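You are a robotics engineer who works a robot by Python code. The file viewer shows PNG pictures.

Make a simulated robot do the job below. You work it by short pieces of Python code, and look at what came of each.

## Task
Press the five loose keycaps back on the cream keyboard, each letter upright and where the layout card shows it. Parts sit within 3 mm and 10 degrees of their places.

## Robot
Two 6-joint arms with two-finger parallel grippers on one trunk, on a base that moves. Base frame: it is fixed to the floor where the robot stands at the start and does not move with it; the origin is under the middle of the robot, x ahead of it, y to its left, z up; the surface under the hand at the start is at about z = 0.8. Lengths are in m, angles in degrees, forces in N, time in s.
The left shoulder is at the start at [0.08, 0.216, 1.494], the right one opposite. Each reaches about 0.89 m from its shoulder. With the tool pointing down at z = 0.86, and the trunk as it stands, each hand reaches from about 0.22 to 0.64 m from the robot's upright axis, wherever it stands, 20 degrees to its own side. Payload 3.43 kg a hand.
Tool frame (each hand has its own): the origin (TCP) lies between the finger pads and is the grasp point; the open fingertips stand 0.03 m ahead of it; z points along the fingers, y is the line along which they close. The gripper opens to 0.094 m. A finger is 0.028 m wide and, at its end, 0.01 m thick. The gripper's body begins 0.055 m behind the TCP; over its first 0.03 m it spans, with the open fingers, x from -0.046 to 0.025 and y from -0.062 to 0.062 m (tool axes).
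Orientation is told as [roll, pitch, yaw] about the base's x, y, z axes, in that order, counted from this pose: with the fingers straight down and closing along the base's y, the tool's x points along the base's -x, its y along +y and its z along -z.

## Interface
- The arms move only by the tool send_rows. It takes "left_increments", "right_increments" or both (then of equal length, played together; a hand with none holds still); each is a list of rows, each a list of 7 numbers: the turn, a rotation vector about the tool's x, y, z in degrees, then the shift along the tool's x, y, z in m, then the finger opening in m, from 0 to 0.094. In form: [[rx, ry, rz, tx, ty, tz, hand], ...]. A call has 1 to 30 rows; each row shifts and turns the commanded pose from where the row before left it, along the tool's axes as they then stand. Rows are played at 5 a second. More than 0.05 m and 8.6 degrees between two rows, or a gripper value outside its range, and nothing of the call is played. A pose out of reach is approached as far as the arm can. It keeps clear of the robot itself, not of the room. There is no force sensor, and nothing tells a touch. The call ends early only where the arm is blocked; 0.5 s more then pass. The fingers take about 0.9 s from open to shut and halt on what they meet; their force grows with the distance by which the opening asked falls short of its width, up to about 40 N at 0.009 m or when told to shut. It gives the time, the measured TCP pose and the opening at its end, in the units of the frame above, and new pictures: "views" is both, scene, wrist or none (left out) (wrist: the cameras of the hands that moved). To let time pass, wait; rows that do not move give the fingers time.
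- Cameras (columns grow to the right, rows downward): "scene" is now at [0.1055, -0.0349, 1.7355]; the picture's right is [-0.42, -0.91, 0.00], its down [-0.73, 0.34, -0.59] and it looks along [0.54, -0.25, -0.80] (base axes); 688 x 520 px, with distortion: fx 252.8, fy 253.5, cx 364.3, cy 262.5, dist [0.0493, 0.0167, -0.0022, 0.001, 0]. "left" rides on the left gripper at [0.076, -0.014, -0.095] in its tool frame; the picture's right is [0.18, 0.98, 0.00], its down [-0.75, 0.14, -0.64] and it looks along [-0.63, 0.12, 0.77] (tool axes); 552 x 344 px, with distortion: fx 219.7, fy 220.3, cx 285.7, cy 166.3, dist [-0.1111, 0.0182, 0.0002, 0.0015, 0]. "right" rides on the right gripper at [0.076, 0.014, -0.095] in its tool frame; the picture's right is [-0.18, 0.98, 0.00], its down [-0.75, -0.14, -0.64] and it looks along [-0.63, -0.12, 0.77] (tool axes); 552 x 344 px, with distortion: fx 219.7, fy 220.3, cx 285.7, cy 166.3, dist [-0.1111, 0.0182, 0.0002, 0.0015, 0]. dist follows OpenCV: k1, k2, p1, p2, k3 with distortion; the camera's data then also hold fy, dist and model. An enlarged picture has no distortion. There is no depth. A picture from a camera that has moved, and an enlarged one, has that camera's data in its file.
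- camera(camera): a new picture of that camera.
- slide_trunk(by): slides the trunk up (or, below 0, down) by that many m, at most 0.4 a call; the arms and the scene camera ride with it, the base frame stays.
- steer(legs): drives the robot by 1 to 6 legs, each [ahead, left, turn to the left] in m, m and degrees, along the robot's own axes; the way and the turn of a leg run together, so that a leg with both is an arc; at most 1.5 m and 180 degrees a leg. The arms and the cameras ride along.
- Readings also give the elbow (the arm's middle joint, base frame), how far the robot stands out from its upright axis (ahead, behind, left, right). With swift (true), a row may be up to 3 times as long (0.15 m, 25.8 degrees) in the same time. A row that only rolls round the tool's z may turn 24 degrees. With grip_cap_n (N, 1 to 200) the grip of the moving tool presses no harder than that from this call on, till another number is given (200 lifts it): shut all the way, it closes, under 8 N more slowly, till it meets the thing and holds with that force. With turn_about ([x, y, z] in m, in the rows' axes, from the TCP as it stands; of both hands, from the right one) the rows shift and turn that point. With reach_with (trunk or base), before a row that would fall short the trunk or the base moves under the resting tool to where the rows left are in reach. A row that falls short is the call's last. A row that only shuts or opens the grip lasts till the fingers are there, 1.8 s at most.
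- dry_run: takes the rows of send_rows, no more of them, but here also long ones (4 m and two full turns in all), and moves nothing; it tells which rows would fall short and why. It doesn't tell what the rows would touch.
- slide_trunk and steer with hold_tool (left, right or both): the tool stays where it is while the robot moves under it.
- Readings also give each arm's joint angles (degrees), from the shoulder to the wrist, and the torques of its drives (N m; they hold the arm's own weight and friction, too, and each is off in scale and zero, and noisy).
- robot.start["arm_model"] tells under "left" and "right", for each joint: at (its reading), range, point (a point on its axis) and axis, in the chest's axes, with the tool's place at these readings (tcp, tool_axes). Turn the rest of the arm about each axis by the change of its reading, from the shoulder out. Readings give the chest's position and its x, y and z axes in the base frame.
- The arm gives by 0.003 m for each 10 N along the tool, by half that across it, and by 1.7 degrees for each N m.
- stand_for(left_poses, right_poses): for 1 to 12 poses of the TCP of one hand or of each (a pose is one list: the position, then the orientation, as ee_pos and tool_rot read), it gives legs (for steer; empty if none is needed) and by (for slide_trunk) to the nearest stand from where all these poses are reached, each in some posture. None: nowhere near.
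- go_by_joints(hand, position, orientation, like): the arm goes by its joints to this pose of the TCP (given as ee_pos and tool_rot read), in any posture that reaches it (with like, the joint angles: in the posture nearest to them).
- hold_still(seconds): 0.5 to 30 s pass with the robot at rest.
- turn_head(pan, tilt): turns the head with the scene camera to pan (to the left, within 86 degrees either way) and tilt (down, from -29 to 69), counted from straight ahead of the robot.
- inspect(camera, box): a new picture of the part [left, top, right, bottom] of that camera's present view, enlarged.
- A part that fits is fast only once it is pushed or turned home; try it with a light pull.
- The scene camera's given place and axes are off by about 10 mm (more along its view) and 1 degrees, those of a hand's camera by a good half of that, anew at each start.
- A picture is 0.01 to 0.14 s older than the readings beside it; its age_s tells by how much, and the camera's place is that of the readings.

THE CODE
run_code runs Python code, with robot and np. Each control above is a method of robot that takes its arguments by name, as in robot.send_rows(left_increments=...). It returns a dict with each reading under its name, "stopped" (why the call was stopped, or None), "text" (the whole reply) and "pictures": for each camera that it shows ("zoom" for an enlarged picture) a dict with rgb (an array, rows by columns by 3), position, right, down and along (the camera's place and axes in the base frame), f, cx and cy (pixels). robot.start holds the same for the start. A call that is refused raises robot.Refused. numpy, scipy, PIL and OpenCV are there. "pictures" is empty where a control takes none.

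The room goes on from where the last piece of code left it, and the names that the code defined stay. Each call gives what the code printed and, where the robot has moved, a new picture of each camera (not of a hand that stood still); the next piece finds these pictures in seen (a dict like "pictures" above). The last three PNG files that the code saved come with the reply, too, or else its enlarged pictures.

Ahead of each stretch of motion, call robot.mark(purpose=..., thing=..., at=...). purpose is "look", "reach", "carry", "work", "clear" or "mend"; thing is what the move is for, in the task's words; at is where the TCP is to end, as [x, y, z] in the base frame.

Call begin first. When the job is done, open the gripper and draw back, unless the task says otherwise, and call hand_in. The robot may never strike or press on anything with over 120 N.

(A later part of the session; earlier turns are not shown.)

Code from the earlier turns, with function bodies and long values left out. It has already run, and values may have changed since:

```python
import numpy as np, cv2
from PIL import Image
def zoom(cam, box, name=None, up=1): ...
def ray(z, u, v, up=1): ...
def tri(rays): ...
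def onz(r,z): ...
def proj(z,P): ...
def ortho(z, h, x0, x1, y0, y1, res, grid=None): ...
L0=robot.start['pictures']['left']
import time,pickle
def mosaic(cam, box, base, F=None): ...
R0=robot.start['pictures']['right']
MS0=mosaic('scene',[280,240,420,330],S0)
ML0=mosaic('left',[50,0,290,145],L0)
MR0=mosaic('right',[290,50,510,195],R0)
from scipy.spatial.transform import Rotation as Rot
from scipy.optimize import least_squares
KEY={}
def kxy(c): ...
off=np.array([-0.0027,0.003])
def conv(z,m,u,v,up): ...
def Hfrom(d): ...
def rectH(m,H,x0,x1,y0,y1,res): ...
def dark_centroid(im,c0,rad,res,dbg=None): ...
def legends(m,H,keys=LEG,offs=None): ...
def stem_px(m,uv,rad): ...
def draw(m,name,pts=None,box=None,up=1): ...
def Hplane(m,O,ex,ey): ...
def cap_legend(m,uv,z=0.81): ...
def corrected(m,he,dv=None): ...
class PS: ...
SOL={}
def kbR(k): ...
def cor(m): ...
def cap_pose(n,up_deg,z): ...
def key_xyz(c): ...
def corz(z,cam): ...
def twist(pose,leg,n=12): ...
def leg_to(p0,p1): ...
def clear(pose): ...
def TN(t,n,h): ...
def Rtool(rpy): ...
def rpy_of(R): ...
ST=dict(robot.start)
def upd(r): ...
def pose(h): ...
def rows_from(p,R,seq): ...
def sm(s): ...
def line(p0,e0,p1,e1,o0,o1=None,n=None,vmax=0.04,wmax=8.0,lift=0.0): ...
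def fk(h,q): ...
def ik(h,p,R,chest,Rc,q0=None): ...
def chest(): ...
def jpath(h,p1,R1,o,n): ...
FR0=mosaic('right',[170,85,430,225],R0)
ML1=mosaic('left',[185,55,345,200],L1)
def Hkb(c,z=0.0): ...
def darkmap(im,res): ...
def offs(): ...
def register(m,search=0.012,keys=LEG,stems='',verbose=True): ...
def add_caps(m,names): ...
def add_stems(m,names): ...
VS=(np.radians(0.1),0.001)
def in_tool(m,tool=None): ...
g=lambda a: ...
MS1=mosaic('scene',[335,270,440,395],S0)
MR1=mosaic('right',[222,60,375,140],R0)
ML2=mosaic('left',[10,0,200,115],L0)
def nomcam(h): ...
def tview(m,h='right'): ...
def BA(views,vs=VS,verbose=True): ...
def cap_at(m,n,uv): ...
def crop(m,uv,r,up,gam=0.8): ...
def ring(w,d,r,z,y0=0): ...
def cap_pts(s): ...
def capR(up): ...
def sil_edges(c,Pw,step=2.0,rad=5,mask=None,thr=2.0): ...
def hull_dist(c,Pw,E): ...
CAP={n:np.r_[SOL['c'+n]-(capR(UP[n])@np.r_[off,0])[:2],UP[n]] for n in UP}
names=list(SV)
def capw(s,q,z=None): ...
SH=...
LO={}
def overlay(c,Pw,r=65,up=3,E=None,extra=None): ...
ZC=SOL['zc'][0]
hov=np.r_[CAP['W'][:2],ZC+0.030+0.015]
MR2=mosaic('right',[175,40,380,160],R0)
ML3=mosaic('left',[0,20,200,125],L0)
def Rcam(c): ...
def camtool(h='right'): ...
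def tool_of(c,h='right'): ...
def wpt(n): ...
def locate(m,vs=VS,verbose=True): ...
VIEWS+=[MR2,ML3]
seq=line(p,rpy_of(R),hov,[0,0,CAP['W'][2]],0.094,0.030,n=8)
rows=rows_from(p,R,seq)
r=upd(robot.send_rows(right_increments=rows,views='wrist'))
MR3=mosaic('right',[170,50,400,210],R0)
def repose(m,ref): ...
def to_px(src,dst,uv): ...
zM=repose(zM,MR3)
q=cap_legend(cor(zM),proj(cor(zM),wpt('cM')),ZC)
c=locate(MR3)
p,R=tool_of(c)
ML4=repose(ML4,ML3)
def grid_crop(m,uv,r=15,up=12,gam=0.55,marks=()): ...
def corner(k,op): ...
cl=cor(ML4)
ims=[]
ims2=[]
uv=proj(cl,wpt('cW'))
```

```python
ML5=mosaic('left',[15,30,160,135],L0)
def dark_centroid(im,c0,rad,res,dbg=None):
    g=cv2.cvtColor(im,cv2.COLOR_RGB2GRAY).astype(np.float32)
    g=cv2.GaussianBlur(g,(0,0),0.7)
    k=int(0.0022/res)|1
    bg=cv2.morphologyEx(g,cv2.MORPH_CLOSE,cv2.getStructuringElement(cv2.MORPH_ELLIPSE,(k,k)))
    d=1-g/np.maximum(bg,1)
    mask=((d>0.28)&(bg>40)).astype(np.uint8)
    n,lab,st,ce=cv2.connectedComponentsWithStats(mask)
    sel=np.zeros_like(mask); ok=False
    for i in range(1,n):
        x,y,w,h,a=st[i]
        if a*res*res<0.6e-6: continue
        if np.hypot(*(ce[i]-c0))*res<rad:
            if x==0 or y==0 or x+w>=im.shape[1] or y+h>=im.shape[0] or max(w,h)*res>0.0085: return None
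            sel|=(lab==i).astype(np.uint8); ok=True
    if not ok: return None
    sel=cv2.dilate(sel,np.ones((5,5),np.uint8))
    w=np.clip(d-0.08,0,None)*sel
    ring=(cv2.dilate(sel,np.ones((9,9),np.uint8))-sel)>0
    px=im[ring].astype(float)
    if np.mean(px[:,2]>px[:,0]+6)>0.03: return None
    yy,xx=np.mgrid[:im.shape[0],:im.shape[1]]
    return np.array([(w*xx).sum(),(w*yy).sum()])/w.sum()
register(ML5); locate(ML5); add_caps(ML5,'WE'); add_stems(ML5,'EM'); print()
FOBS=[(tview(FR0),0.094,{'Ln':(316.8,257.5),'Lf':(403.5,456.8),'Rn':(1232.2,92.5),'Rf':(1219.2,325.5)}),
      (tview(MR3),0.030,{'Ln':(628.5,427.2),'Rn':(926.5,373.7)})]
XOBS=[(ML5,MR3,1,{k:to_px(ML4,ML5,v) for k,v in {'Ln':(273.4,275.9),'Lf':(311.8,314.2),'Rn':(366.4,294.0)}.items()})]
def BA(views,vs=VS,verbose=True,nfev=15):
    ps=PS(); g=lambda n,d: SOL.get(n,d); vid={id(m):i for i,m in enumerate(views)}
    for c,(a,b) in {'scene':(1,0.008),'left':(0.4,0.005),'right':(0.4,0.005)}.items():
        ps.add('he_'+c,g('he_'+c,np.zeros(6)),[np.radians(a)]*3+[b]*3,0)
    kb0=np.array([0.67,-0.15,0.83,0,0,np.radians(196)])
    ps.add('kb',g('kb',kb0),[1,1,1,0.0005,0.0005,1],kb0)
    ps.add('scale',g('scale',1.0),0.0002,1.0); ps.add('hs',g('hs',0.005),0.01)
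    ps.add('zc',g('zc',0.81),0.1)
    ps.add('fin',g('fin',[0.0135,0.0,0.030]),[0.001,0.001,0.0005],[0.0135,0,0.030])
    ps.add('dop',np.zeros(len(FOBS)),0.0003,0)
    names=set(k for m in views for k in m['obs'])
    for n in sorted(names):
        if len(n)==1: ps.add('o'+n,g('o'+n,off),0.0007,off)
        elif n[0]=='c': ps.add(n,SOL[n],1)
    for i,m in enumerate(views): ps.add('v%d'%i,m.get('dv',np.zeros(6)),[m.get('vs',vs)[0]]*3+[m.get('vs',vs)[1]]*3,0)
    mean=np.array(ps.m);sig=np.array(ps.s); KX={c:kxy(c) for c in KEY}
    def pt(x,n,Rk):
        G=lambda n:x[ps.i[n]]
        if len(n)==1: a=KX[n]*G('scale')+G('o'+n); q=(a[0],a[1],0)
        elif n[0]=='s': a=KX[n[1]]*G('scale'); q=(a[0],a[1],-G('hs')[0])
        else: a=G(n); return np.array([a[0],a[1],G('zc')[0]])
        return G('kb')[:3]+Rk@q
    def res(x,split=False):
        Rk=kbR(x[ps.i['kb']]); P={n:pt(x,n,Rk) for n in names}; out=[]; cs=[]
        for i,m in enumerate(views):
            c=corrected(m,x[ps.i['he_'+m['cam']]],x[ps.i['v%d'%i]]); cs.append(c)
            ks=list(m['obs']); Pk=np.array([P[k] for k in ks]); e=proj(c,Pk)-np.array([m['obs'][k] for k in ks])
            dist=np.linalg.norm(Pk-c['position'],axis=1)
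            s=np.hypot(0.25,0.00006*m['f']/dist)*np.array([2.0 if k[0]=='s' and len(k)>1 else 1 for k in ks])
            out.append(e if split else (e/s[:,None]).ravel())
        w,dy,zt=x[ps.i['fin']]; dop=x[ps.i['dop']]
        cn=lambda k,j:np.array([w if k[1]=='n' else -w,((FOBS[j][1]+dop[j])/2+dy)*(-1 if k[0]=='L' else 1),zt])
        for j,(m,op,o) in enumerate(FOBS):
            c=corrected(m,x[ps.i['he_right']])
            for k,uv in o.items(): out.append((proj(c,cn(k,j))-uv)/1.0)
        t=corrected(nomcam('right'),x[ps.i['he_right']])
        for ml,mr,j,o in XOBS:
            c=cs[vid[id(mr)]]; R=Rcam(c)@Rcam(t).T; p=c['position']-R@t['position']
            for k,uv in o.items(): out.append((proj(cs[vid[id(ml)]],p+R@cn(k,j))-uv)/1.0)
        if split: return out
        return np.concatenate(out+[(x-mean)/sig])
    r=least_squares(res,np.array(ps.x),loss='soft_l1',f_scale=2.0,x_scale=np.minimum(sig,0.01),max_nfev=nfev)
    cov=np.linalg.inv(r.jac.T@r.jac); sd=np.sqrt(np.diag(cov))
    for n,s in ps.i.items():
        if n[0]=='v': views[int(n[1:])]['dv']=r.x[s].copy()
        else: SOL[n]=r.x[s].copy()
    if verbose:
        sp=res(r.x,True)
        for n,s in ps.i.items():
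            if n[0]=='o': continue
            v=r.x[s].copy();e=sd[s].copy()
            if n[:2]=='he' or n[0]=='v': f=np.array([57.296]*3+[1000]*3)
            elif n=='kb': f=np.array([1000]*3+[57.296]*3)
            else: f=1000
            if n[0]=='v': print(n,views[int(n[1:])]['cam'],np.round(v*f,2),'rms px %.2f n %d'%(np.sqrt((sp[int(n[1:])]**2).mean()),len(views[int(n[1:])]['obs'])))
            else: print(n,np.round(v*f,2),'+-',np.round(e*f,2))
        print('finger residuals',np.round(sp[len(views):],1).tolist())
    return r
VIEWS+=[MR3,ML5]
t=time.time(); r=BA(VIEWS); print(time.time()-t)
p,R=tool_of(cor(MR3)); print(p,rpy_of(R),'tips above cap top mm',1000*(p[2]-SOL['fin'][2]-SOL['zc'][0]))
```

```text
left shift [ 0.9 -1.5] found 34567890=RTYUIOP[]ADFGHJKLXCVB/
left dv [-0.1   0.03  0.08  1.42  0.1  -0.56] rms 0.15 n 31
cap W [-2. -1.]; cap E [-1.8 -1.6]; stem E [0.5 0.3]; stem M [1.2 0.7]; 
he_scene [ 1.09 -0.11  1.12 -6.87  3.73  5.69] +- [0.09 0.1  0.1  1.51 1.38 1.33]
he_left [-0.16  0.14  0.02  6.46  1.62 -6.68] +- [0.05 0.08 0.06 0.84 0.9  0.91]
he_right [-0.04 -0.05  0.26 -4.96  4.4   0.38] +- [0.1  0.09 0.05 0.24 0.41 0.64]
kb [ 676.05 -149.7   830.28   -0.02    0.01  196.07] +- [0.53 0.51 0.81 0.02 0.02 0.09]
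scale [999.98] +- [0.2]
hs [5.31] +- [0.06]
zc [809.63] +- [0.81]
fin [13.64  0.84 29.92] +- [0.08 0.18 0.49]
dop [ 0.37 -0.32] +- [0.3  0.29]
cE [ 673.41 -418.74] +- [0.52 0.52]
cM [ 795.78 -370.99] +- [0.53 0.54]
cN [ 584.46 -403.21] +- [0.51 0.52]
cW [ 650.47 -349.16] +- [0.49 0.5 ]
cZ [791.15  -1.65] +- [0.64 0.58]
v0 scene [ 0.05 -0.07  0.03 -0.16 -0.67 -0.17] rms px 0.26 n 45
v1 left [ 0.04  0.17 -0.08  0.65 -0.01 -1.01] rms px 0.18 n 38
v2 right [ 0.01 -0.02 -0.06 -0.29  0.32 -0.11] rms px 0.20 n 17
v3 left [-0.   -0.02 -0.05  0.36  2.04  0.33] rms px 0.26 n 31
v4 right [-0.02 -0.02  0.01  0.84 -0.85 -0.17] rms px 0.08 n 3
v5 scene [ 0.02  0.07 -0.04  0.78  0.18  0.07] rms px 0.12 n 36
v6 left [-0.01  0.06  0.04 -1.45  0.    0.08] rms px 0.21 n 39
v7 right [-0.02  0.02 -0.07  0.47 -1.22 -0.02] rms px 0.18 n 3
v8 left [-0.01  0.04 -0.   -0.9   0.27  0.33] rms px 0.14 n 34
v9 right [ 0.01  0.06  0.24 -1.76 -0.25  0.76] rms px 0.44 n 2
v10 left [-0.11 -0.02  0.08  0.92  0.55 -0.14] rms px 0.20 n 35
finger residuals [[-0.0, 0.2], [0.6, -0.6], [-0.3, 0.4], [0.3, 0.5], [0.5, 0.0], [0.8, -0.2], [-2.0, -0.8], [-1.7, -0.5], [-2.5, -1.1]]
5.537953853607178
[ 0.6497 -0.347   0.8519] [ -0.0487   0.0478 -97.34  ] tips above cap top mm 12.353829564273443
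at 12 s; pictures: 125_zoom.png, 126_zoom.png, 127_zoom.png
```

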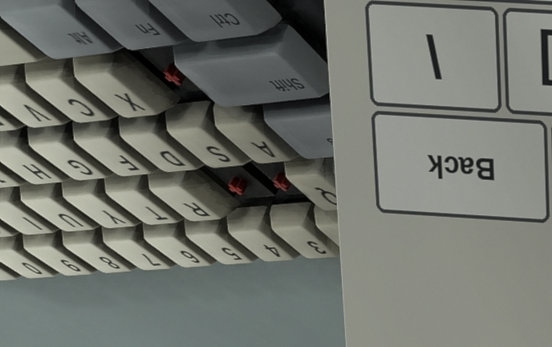

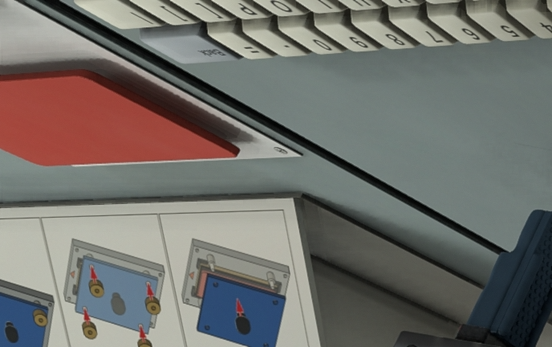

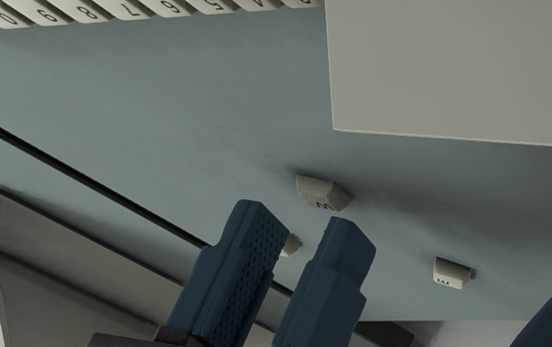

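```python
def shift_between(a,b,uv_b,r=25):
    ua=to_px(b,a,uv_b); s=a['f']/b['f']
    M=np.array([[s,0,ua[0]-s*r],[0,s,ua[1]-s*r]]); pa=cv2.warpAffine(a['rgb'],M,(2*r+1,2*r+1),flags=cv2.INTER_CUBIC|cv2.WARP_INVERSE_MAP)
    pb=cv2.getRectSubPix(b['rgb'],(2*r+1,2*r+1),tuple(map(float,uv_b)))
    g=lambda x:cv2.GaussianBlur(cv2.cvtColor(x,cv2.COLOR_RGB2GRAY).astype(np.float32),(0,0),1)
    cc,W=cv2.findTransformECC(g(pb),g(pa),np.eye(2,3,dtype=np.float32),cv2.MOTION_TRANSLATION,(3,50,1e-5))
    return np.round(W[:,2],2),round(cc,3)
for n in ('cW','cE','6','4'):
    uv=proj(cor(ML5),wpt(n)); print(n,shift_between(ML4,ML5,uv),shift_between(ML3,ML5,uv))
for n in ('H','B','P'):
    uv=proj(cor(ML5),wpt(n)); print(n,shift_between(ML3,ML5,uv))
for box in ([90,85,150,125],[100,95,135,120],[60,60,170,135]):
    z=zoom('left',box); print(z['f'],z['cx'],z['cy'],shift_between(z,ML5,proj(cor(ML5),wpt('cW')),20))
for m in (ML3,ML5):
    c=cor(m); print({k:np.round(proj(c,wpt(k))-v,1).tolist() for k,v in m['obs'].items() if len(k)>1})
```

```text
cW (array([ 0.15, -0.05], dtype=float32), 0.997) (array([  2.69, -42.46], dtype=float32), 0.932)
cE (array([ 0.01, -0.15], dtype=float32), 0.998) (array([-1.07, -6.61], dtype=float32), 0.876)
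6 (array([7.62, 5.38], dtype=float32), 0.853) (array([-0.88, -5.11], dtype=float32), 0.995)
4 (array([18.42, 14.01], dtype=float32), 0.654) (array([-0.84, -5.17], dtype=float32), 0.988)
H (array([-1.32, -5.55], dtype=float32), 0.987)
B (array([-1.46, -5.89], dtype=float32), 0.978)
P (array([-1.37, -5.28], dtype=float32), 0.976)
1573.3 1575.6 654.3 (array([0.46, 0.22], dtype=float32), 0.947)
2581.3 2429.7 924.6 (array([0.42, 0.01], dtype=float32), 0.981)
832.9 1004.2 469.4 (array([ 0.08, -0.05], dtype=float32), 0.989)
{'cW': [0.4, 0.1], 'sE': [-0.4, -0.3], 'sM': [0.6, 0.2]}
{'cW': [0.6, 0.2], 'cE': [0.3, 0.5], 'sE': [-0.4, -0.3], 'sM': [-0.9, -0.4]}
at 12 s; pictures: 128_zoom.png, 129_zoom.png, 130_zoom.png
```

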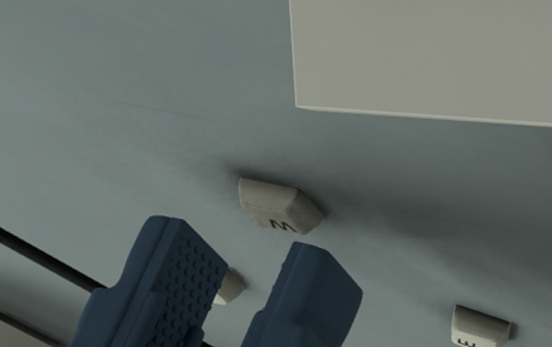

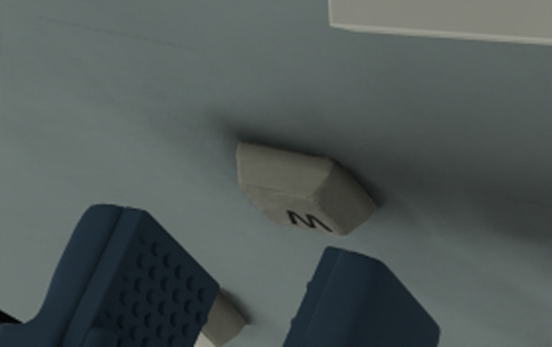

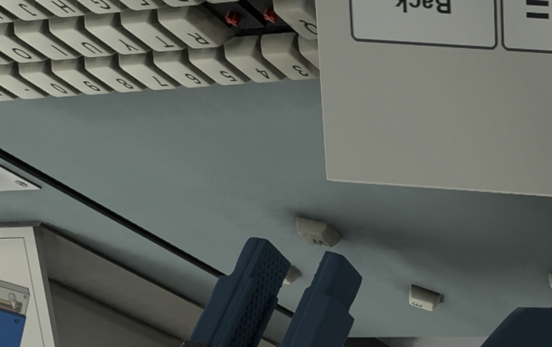

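```python
MR4=mosaic('right',[245,85,337,142],R0)
print(MR4['rgb'].shape,shift_between(MR3,MR4,to_px(MR3,MR4,MR3['obs']['cW']),40),shift_between(MR3,MR4,to_px(MR3,MR4,(600,440)),30),shift_between(MR3,MR4,to_px(MR3,MR4,(960,385)),30))
zM2=mosaic('right',[470,70,510,110],R0); print(shift_between(zM,zM2,q,40))
# refit cap shape with close views added
SV={'W':[ML0,MR0,MR1,ML2,MR2,MR3,ML3,ML5],'E':[MS0,ML0,MR0,MR1,ML2,MR2,ML5],'N':[MS0,MR0,MR1,ML2,ML3],'M':[MS0,ML0,ML1,ML2,MS1,repose(zM,MR3)],'Z':[MS0,ML0,MR0,ML1,MS1]}
pairs=[(n,cor(m)) for n in SV for m in SV[n]]; ZC=SOL['zc'][0]
for n in names: CAP[n][:2]=SOL['c'+n]-(capR(CAP[n][2])@np.r_[LO[n],0])[:2]
SH=np.array([0.018,0.018,0.0138,0.0138,0,0.009])
for it,rad in enumerate((4,3,2.5)):
    Es=[sil_edges(c,capw(SH,CAP[n]),rad=rad) for n,c in pairs]
    def f(x):
        s=np.array([x[0],x[0],x[1],x[1],0,x[2]])/1000; out=[]
        for (n,c),E in zip(pairs,Es):
            i=names.index(n); q_=x[4+3*i:7+3*i]*[0.001,0.001,1]
            if len(E): out.append(hull_dist(c,capw(s,q_,x[3]/1000),E))
        return np.concatenate(out)
    x0=np.r_[SH[[0,2,5]]*1000,ZC*1000,np.concatenate([CAP[n]*[1000,1000,1] for n in names])]
    r=least_squares(f,x0,loss='soft_l1',f_scale=0.5); x=r.x; SH=np.array([x[0],x[0],x[1],x[1],0,x[2]])/1000
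    for i,n in enumerate(names): CAP[n]=x[4+3*i:7+3*i]*[0.001,0.001,1]
    print(np.round(x[:4],2),'rms',np.sqrt(np.mean(r.fun**2)).round(2),len(r.fun))
for n in names:
    LO[n]=(capR(CAP[n][2]).T@np.r_[SOL['c'+n]-CAP[n][:2],0])[:2]; print(n,CAP[n],'legend offset',np.round(LO[n]*1000,2))
Image.fromarray(np.hstack([overlay(pairs[5][1],capw(SH,CAP['W']),110,3,Es[5]),overlay(pairs[7][1],capw(SH,CAP['W']),55,6,Es[7]),overlay(pairs[25][1],capw(SH,CAP['M']),165,2,Es[25])])).save('a.png')
```

```text
(355, 564, 3) (array([-0.15, -0.4 ], dtype=float32), 0.982) (array([-0.09, -0.18], dtype=float32), 0.995) (array([-1.75, -1.86], dtype=float32), 0.621)
(array([ 0.05, -0.04], dtype=float32), 0.999)
[ 17.93  14.19   8.12 809.07] rms 0.97 2984
[ 17.96  14.08   8.19 809.27] rms 0.88 2931
[ 18.01  13.98   8.18 809.32] rms 0.8 2888
W [  0.6492  -0.3467 -97.7429] legend offset [-1.6  2.3]
E [  0.6769  -0.4173 150.9236] legend offset [-2.93  2.36]
N [ 0.5862 -0.406  77.2584] legend offset [-2.35  2.38]
M [  0.7936  -0.3693 -77.6942] legend offset [-1.74  2.09]
Z [ 0.7906 -0.0052 29.2205] legend offset [-2.81  2.2 ]
at 12 s; pictures: a.png
```

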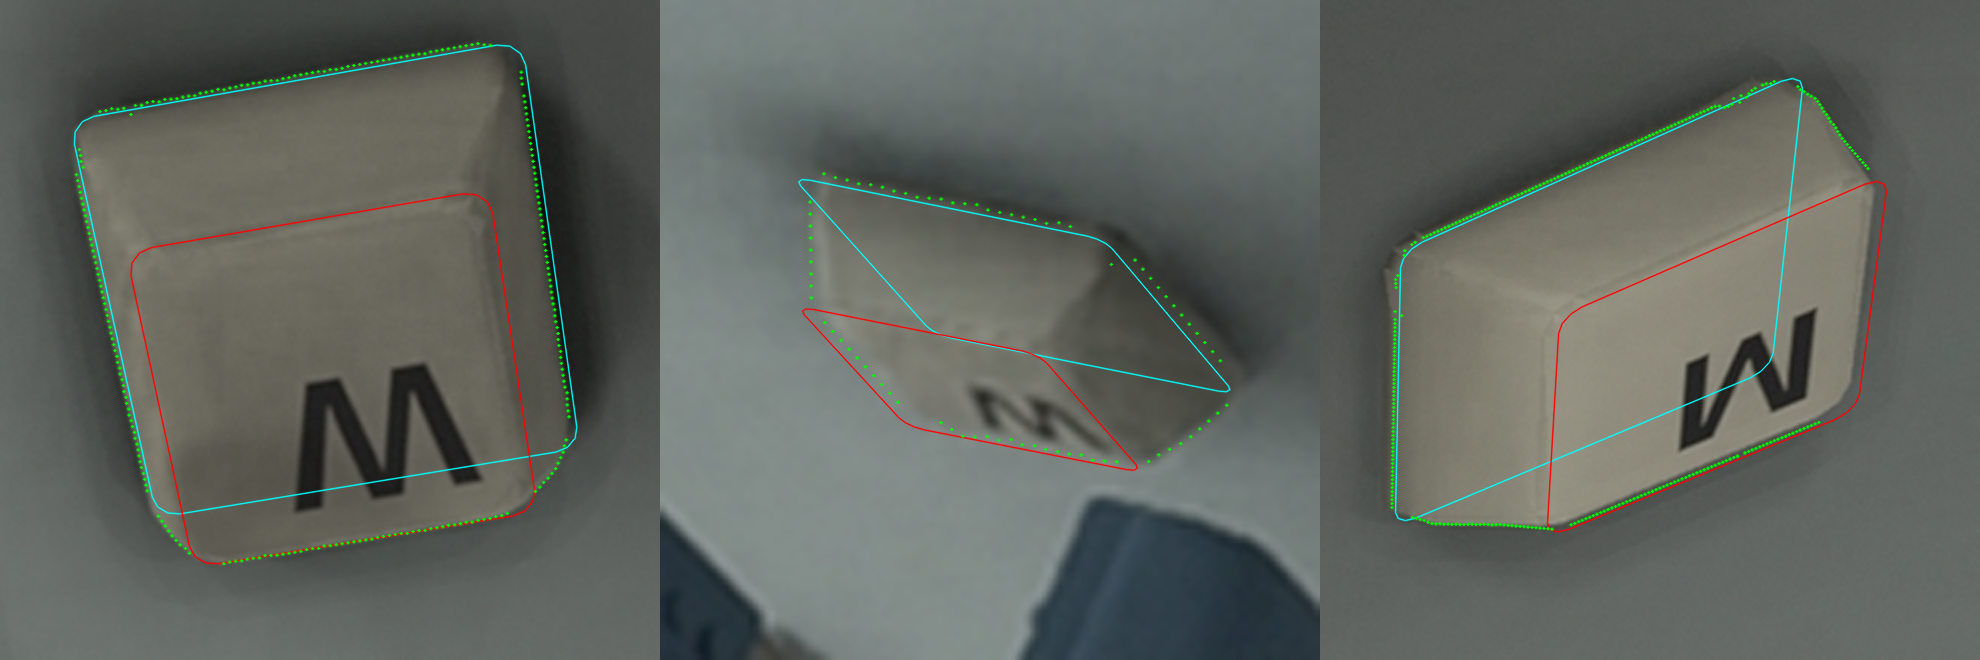

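```python
SH=np.array([0.018,0.018,0.0139,0.0139,0,0.0084])
def tcam(m): 
    o=corrected(tview(m),SOL['he_right']); o.pop('f32',None); return o
FLIP=np.diag([-1.,1,-1])
def cap_T(q):
    """q: x,y,z of the cap's top centre in the tool frame, tilts about tool x,y and yaw (deg, letter-up relative to the tool's yaw)"""
    R=Rot.from_euler('xy',q[3:5],degrees=True).as_matrix()@FLIP@capR(q[5]); return np.array(q[:3]),R
def cap_in_tool(m,n,q0,sig=(0.002,0.002,0.002,0.05,0.05,3),mask=None,rads=(12,6,3),show=None,use_leg=False):
    c=tcam(m); q=np.array(q0,float); q0=q.copy(); sig=np.array(sig)
    pts=lambda q:cap_pts(SH)@cap_T(q)[1].T+cap_T(q)[0]
    for rad in rads:
        E=sil_edges(c,pts(q),rad=rad,mask=mask,thr=1.0)
        f=lambda d:np.r_[hull_dist(c,pts(q0+d*sig),E)/2.0,d]
        r=least_squares(f,(q-q0)/sig,loss='soft_l1',f_scale=0.5); q=q0+r.x*sig
    rms=np.sqrt(np.mean((2*r.fun[:-6])**2))
    P,R=cap_T(q); lg=P+R@np.r_[LO[n],0.0002]; ql=None
    H=Hplane(c,lg,R[:,0],R[:,1]); im=rectH(c,H,-0.006,0.006+1e-9,-0.006,0.006+1e-9,0.0001); ql=dark_centroid(im,np.array([60,60.]),0.0022,0.0001)
    print('cap',n,'in tool mm',np.round(q[:3]*1000,2),'deg',np.round(q[3:],2),'rms %.2f n %d'%(rms,len(E)),'legend res mm',None if ql is None else np.round((ql-60)*0.1,2))
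    if show: Image.fromarray(overlay(c,pts(q),160,3,E)).save(show)
    return q
p,R=tool_of(cor(MR3))
g=R.T@(np.r_[CAP['W'][:2],ZC-0.0002]-p); print(g)
q=cap_in_tool(MR4,'W',np.r_[g,0,0,0],show='b.png')
q=cap_in_tool(MR4,'W',np.r_[g,0,0,0],sig=(0.002,0.002,0.0001,0.05,0.05,3))
ZT=0.0299
d=np.array([q[0],q[1],q[2]-ZT+0.0029]); print('move in tool',d)
fr=np.diff(np.r_[0,[0.35,0.72,0.93,1.0]])
rows=[[0,0,float(-q[5]*f),*[float(a) for a in d*f],0.030] for f in fr]
robot.mark(purpose='reach',thing='keycap W',at=[float(a) for a in p+R@d])
r=upd(robot.send_rows(right_increments=rows,views='none')); print(ST['right_ee_pos'],ST['right_tool_rot'],ST['right_opening'],r['stopped'])
MR5=mosaic('right',[245,85,337,142],R0)
q5=cap_in_tool(MR5,'W',[0,0,ZT-0.0029,0,0,0],show='a.png')
q5=cap_in_tool(MR5,'W',[0,0,ZT-0.0029,0,0,0],sig=(0.002,0.002,0.0001,0.05,0.05,3))
zl=zoom('left',[100,95,135,120],'c.png',2)
```

```text
[ 0.0002 -0.0005  0.0425]
cap W in tool mm [ 0.57 -0.66 41.6 ] deg [-0.   -0.   -0.08] rms 0.58 n 255 legend res mm [ 0.16 -0.15]
cap W in tool mm [ 0.39 -0.68 41.97] deg [-0.   -0.   -0.11] rms 0.61 n 255 legend res mm [ 0.16 -0.17]
move in tool [ 0.0004 -0.0007  0.015 ]
[0.6505, -0.346, 0.8376] [-0.1, 0.0, -97.6] 0.0294 None
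cap W in tool mm [ 0.1   0.71 27.91] deg [-0.   -0.   -0.12] rms 0.54 n 272 legend res mm [ 0.14 -0.18]
cap W in tool mm [ 0.23  0.72 27.66] deg [-0.   -0.   -0.11] rms 0.56 n 273 legend res mm [ 0.15 -0.16]
at 13 s; pictures: scene, right, b.png, a.png, c.png
```

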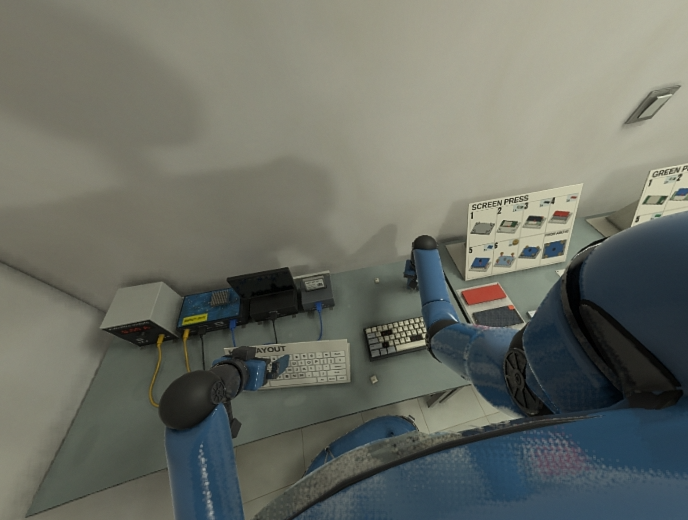

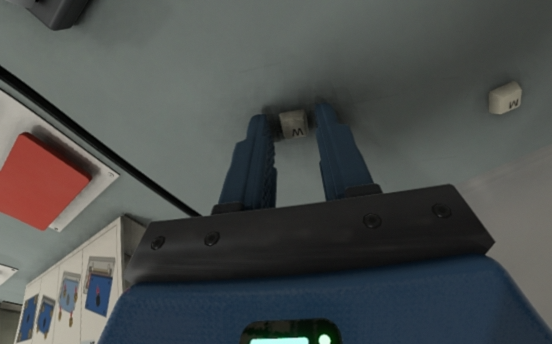

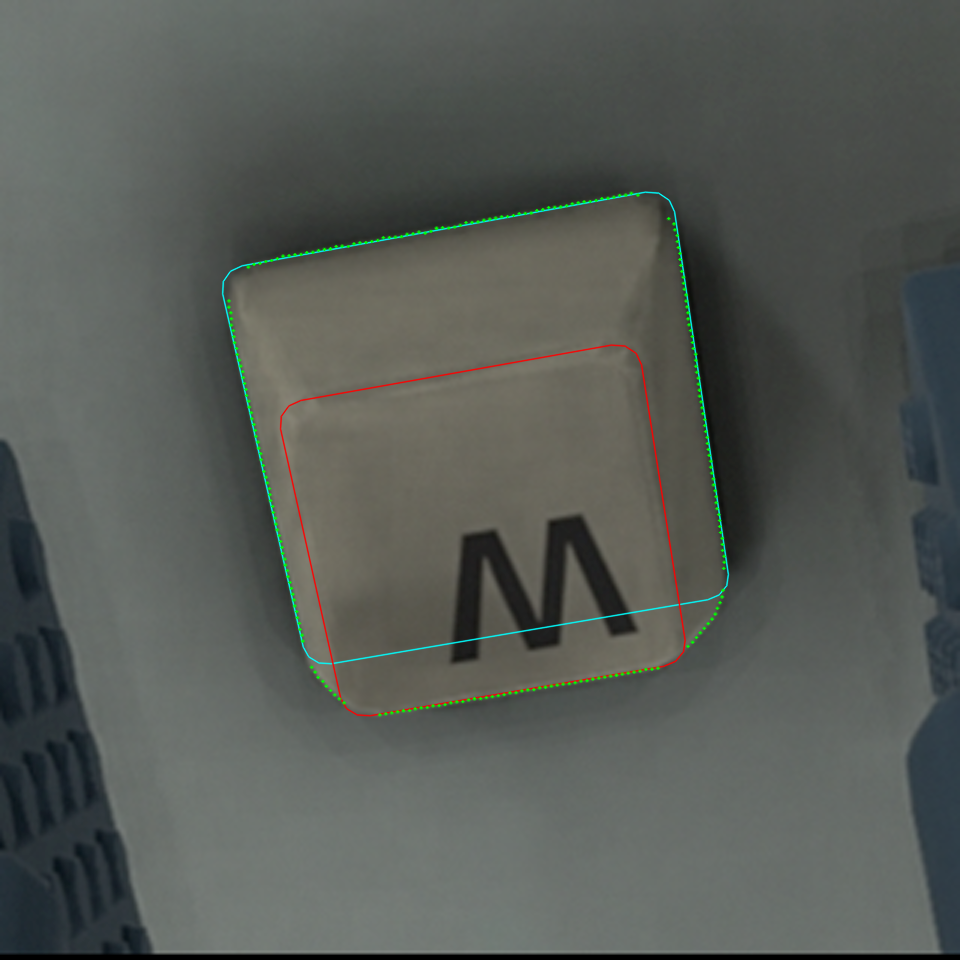

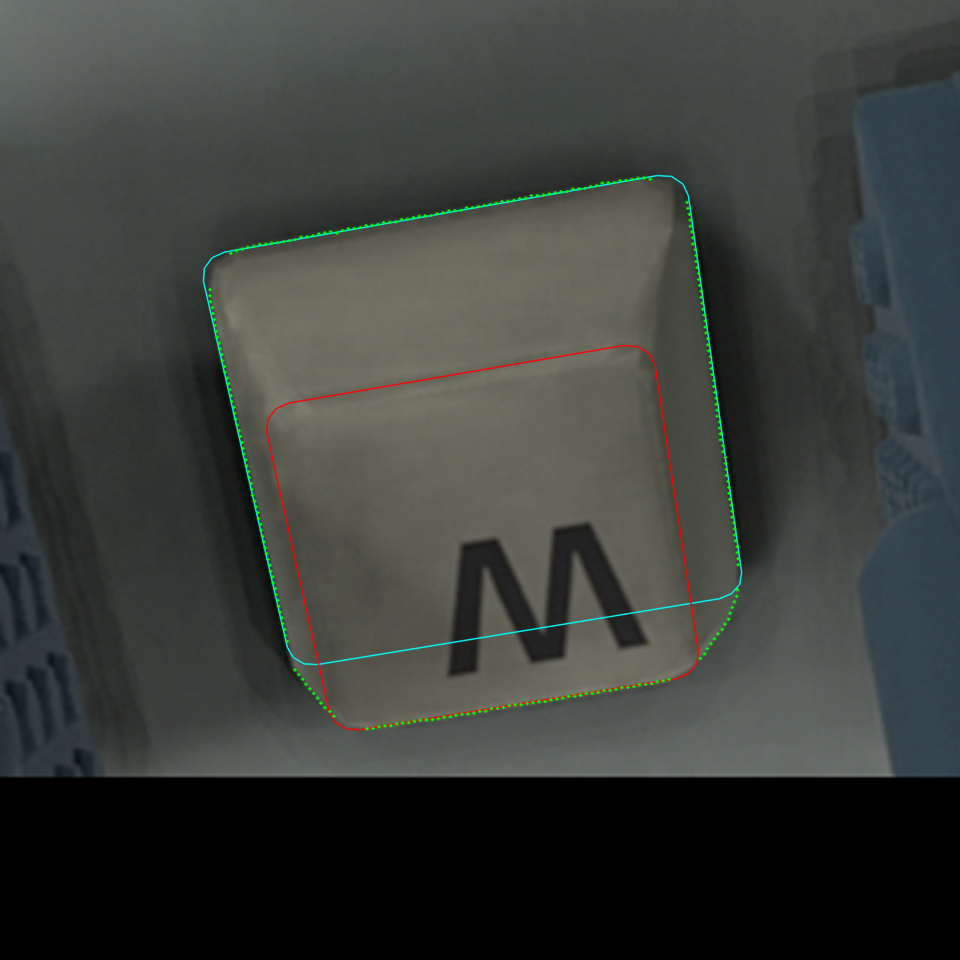

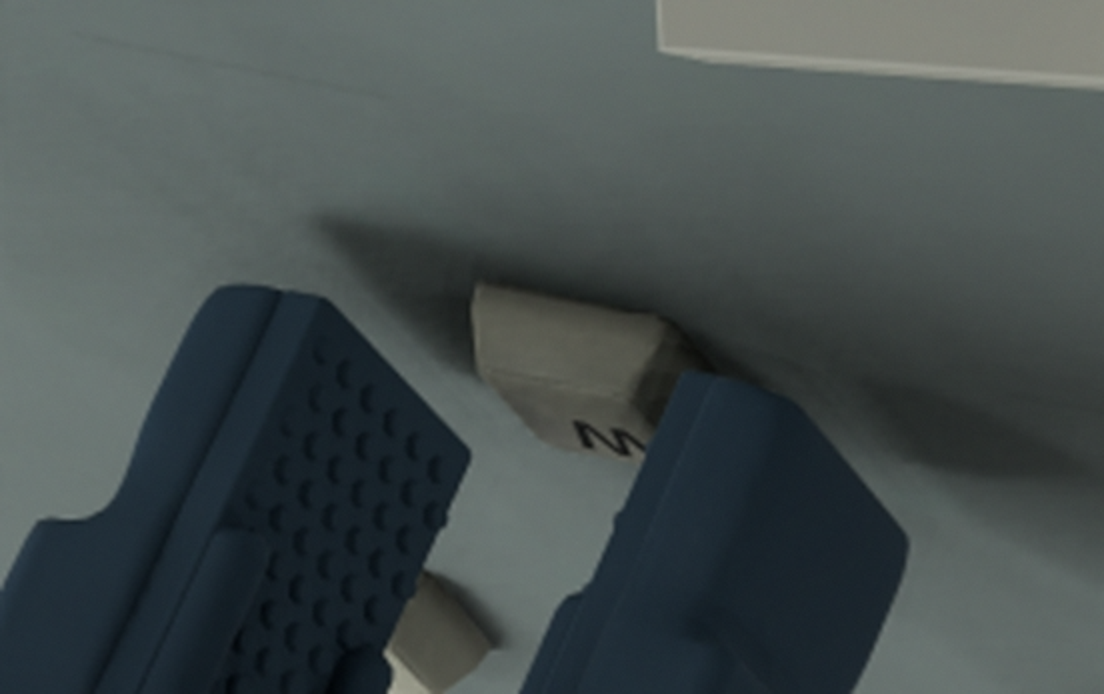

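```python
def blue_mask(m,grow=7):
    a=m['rgb'].astype(float); b=((a[...,2]>1.3*a[...,0]+3)).astype(np.uint8)
    b=cv2.morphologyEx(b,cv2.MORPH_OPEN,np.ones((3,3),np.uint8))
    b=cv2.dilate(b,np.ones((2*grow+1,2*grow+1),np.uint8))
    return lambda p:0<=int(p[1])<b.shape[0] and 0<=int(p[0])<b.shape[1] and not b[int(p[1]),int(p[0])]
def left_in_tool(z,ref,p,R,corners,op):
    c=cor(repose(z,ref)); c=in_tool(c,(p,R)); p0=c['position'].copy()
    def f(d):
        c['position']=p0+d*0.002; return np.r_[np.concatenate([proj(c,corner(k,op))-uv for k,uv in corners.items()])/1.0,d]
    r=least_squares(f,np.zeros(3)); f(r.x); print('left cam shift',np.round(r.x*2,2),'res',np.round(r.fun[:-3],1)); return c
def cap_stereo(cams,q0,sig=(0.002,0.002,0.002,0.05,0.05,3),rads=(8,5,3),show=None):
    q=np.array(q0,float); q0=q.copy(); sig=np.array(sig); pts=lambda q:cap_pts(SH)@cap_T(q)[1].T+cap_T(q)[0]
    ms=[blue_mask(c,4) for c in cams]
    for rad in rads:
        Es=[sil_edges(c,pts(q),rad=rad,mask=k,thr=1.0) for c,k in zip(cams,ms)]
        f=lambda d:np.r_[np.concatenate([hull_dist(c,pts(q0+d*sig),E) for c,E in zip(cams,Es) if len(E)])/2.0,d]
        r=least_squares(f,(q-q0)/sig,loss='soft_l1',f_scale=0.5); q=q0+r.x*sig
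    print('stereo cap in tool mm',np.round(q[:3]*1000,2),'deg',np.round(q[3:],2),[len(E) for E in Es],'rms %.2f'%np.sqrt(np.mean((2*r.fun[:-6])**2)))
    if show: Image.fromarray(np.hstack([overlay(c,pts(q),120,3,E) for c,E in zip(cams,Es)])).save(show)
    return q
p,R=pose('right'); zl['cam']='left'
cl=left_in_tool(zl,ML5,p,R,{'Ln':(161.8,148),'Lf':(235.5,226),'Rn':(341.5,185.5)},0.0297)
q=cap_stereo([tcam(MR5),cl],[0,0.0007,0.0275,0,0,0],show='a.png')
ML4['cam']='left'; p3,R3=tool_of(cor(MR3))
cl3=left_in_tool(ML4,ML5,p3,R3,{'Ln':(273.4,275.9),'Lf':(311.8,314.2),'Rn':(366.4,294.0)},0.0297)
q=cap_stereo([tcam(MR4),cl3],[0.0004,-0.0007,0.042,0,0,0],rads=(4,3,2))
```

```text
left cam shift [0.21 0.98 1.04] res [-0.1  0.7 -0.2  0.5  0.4 -1.2]
stereo cap in tool mm [-0.67  0.63 29.38] deg [ 0.01 -0.01 -0.2 ] [269, 117] rms 0.97
left cam shift [ 0.24 -0.6   0.04] res [ 0.1  0.   0.3  0.3 -0.4 -0.3]
stereo cap in tool mm [ 0.03 -0.72 42.71] deg [ 0.   -0.   -0.14] [253, 81] rms 0.72
at 13 s; pictures: a.png
```

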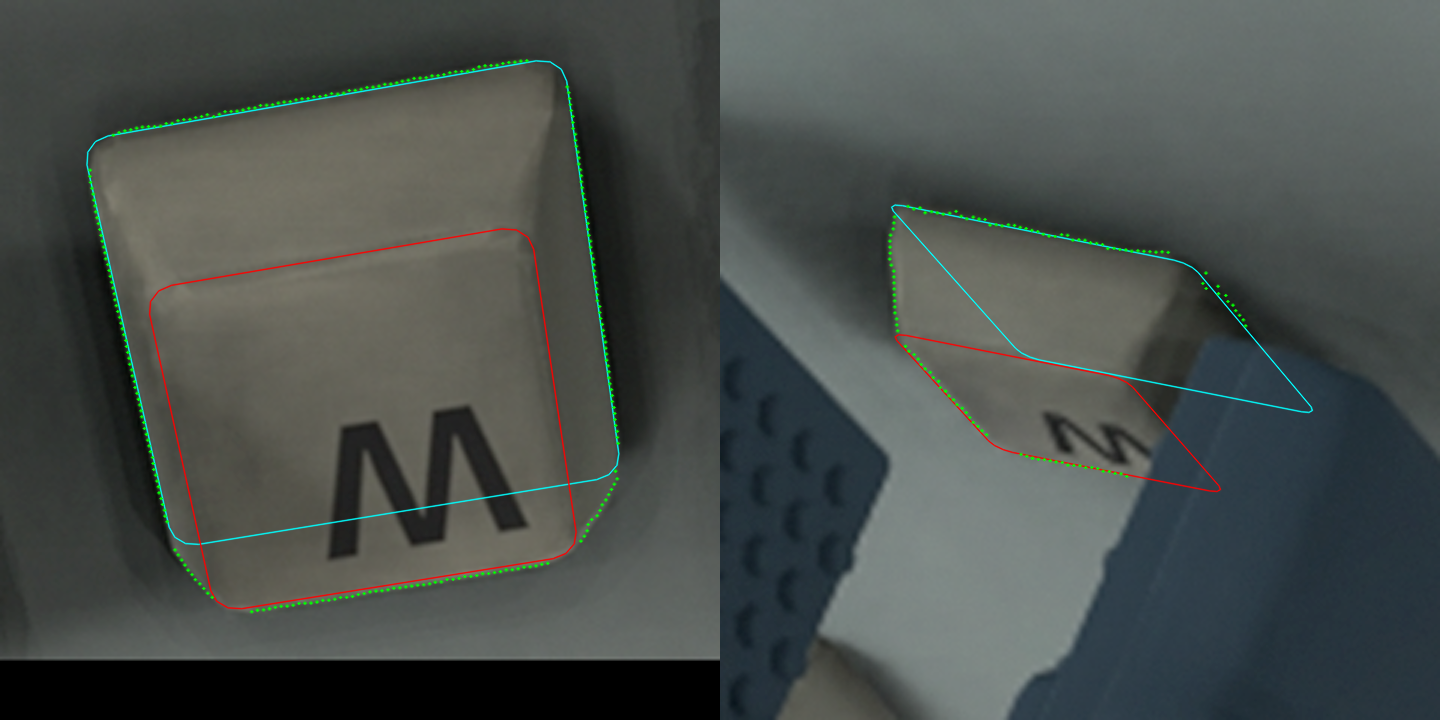

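```python
def see_caps(ns,base=None):
    """right-hand view with small sharp tiles on the given caps; returns located view"""
    b=robot.camera(camera='right')['pictures']['right']; b['cam']='right'; cb=corrected(b,SOL['he_right']); v=None
    for n in ns:
        uv=proj(cb,wpt('c'+n)); z=mosaic('right',[uv[0]-20,uv[1]-20,uv[0]+20,uv[1]+20],R0)
        if v is None: v=z; v['obs']={}
        z=repose(z,v); z.pop('dv',None); cz=cor(z); q=cap_legend(cz,proj(cz,wpt('c'+n)),SOL['zc'][0])
        if q is None: print('no',n); continue
        v['obs']['c'+n]=to_px(z,v,q)
    locate(v); return v
v5=see_caps('WM'); p5,R5=tool_of(cor(v5)); print(p5,rpy_of(R5),'moved in tool',1000*R3.T@(p5-p3))
z=mosaic('left',[40,45,120,90],L0); 
for n in ('H','6'):
    uv=proj(cor(ML5),wpt(n)); print(n,shift_between(z,ML5,uv))
print({k:ST[k] for k in ('chest position','right_joint angles','right_joint torques','trunk travel left (down, up)','clock')})
```

```text
right dv [-0.01  0.1   0.1  -1.01 -0.79  0.26] rms 0.2 n 2
[ 0.6488 -0.346   0.8382] [ -0.1569  -0.028  -97.4932] moved in tool [ 0.8865 -0.9497 13.6781]
H (array([-0.34, -0.27], dtype=float32), 0.983)
6 (array([-0.18, -0.13], dtype=float32), 0.993)
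{'chest position': [0.7672, 0.2998, 1.4143], 'right_joint angles': [25.7, 19.1, 0.0, 70.2, 0.0, -89.3, 11.3], 'right_joint torques': [0.14, 17.95, 0.21, 6.59, 0.03, 0.0, -0.18], 'trunk travel left (down, up)': [-0.746, 0.094], 'clock': 12.7}
at 13 s; pictures: 138_zoom.png, 139_zoom.png, 140_zoom.png
```

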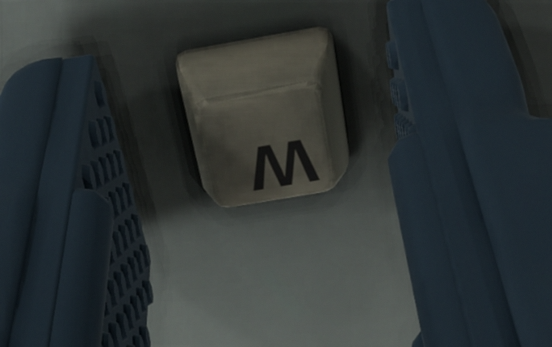

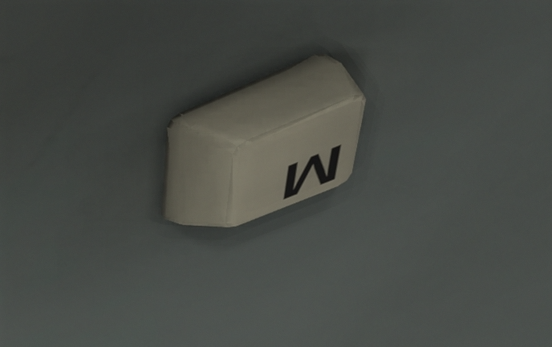

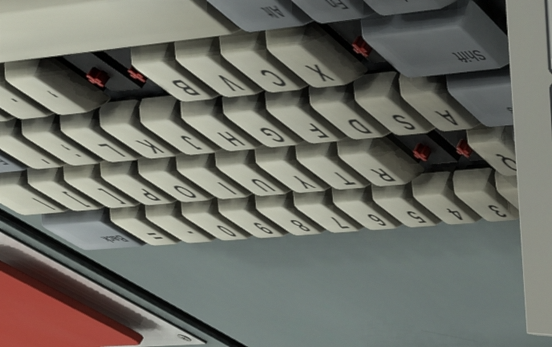

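```python
def nudge(d,op,rz=0.0,n=2,**kw):
    rows=[[0,0,float(rz)/n,*[float(a)/n for a in d],op] for i in range(n)]
    r=upd(robot.send_rows(right_increments=rows,views='none',**kw)); print('t',ST['clock'],ST['right_ee_pos'],ST['right_tool_rot'],ST['right_opening'],ST['right_joint torques'],r['stopped']); return r
nudge([-0.0004,0.0006,0.0022],0.030)
v6=see_caps('WM'); p6,R6=tool_of(cor(v6)); print(p6,rpy_of(R6),'moved in tool',1000*R5.T@(p6-p5))
q=cap_in_tool(v6,'W',[0,0,0.027,0,0,0])
zl=zoom('left',[100,95,135,120],'c.png',2)
```

```text
t 13.4 [0.6508, -0.3458, 0.835] [-0.1, 0.0, -97.6] 0.0294 [-0.04, 18.11, 0.22, 6.41, 0.06, 0.03, -0.13] None
no M
right dv [ 0.03 -0.01  0.    0.26  1.25 -0.71] rms 0.06 n 1
[ 0.6487 -0.3465  0.8354] [ -0.0114  -0.0208 -97.6188] moved in tool [-0.5493 -0.0618  2.8078]
cap W in tool mm [ 0.43  0.7  25.46] deg [-0.   -0.   -0.14] rms 0.54 n 276 legend res mm [ 0.14 -0.17]
at 13 s; pictures: scene, c.png
```

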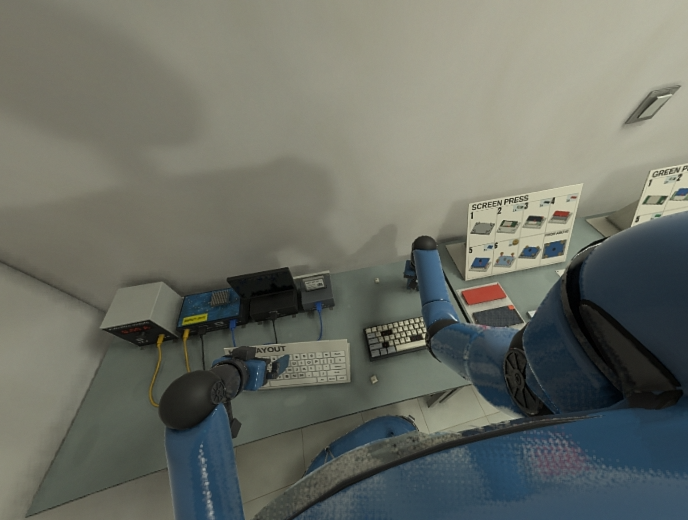

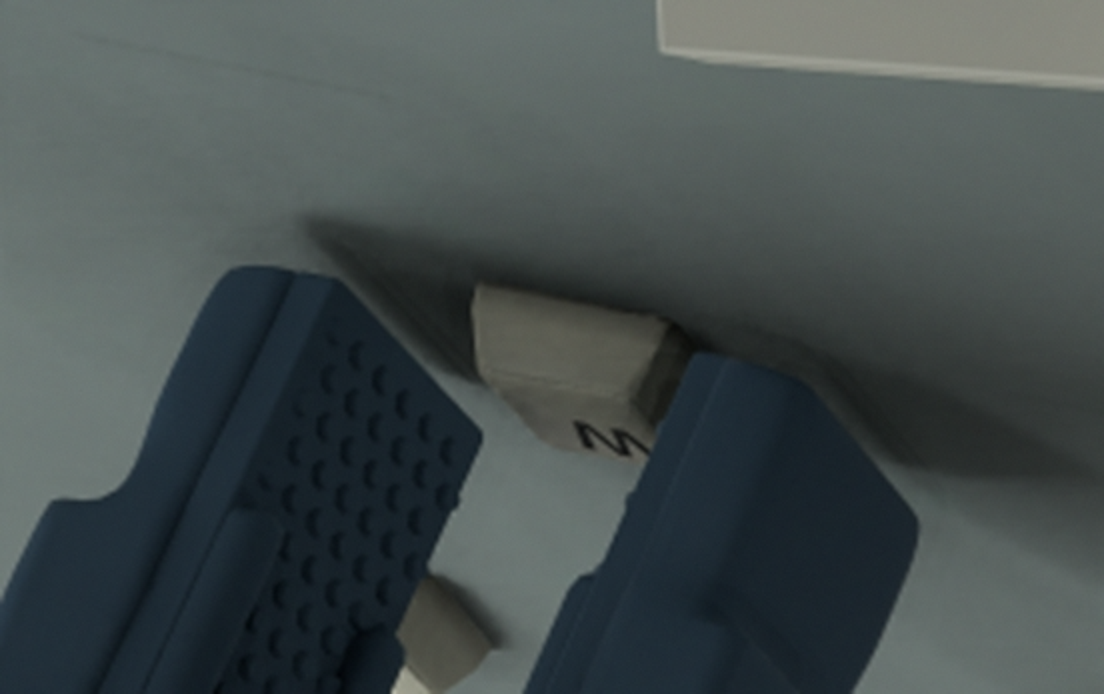

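```python
robot.mark(purpose='reach',thing='keycap W',at=[float(a) for a in ST['right_ee_pos']])
r=upd(robot.send_rows(right_increments=[[0,0,0,0,0,0,0.0]],grip_cap_n=8,views='none')); print(ST['clock'],ST['right_ee_pos'],ST['right_opening'],r['stopped'])
def held(n,q0,show='a.png',sig=(0.002,0.0005,0.002,0.05,3,3)):
    m=mosaic('right',[247,95,339,152],R0)
    return m,cap_in_tool(m,n,q0,sig=sig,mask=blue_mask(m,4),show=show,rads=(10,5,3))
mW,q=held('W',[0.0,0,0.026,0,0,0])
zl=zoom('left',[100,95,135,120],'c.png',2)
```

```text
15.2 [0.6504, -0.346, 0.8387] 0.0133 None
cap W in tool mm [-2.22  0.44 29.85] deg [-0.    0.06 -2.59] rms 1.47 n 45 legend res mm None
at 15 s; pictures: scene, right, a.png, c.png
```

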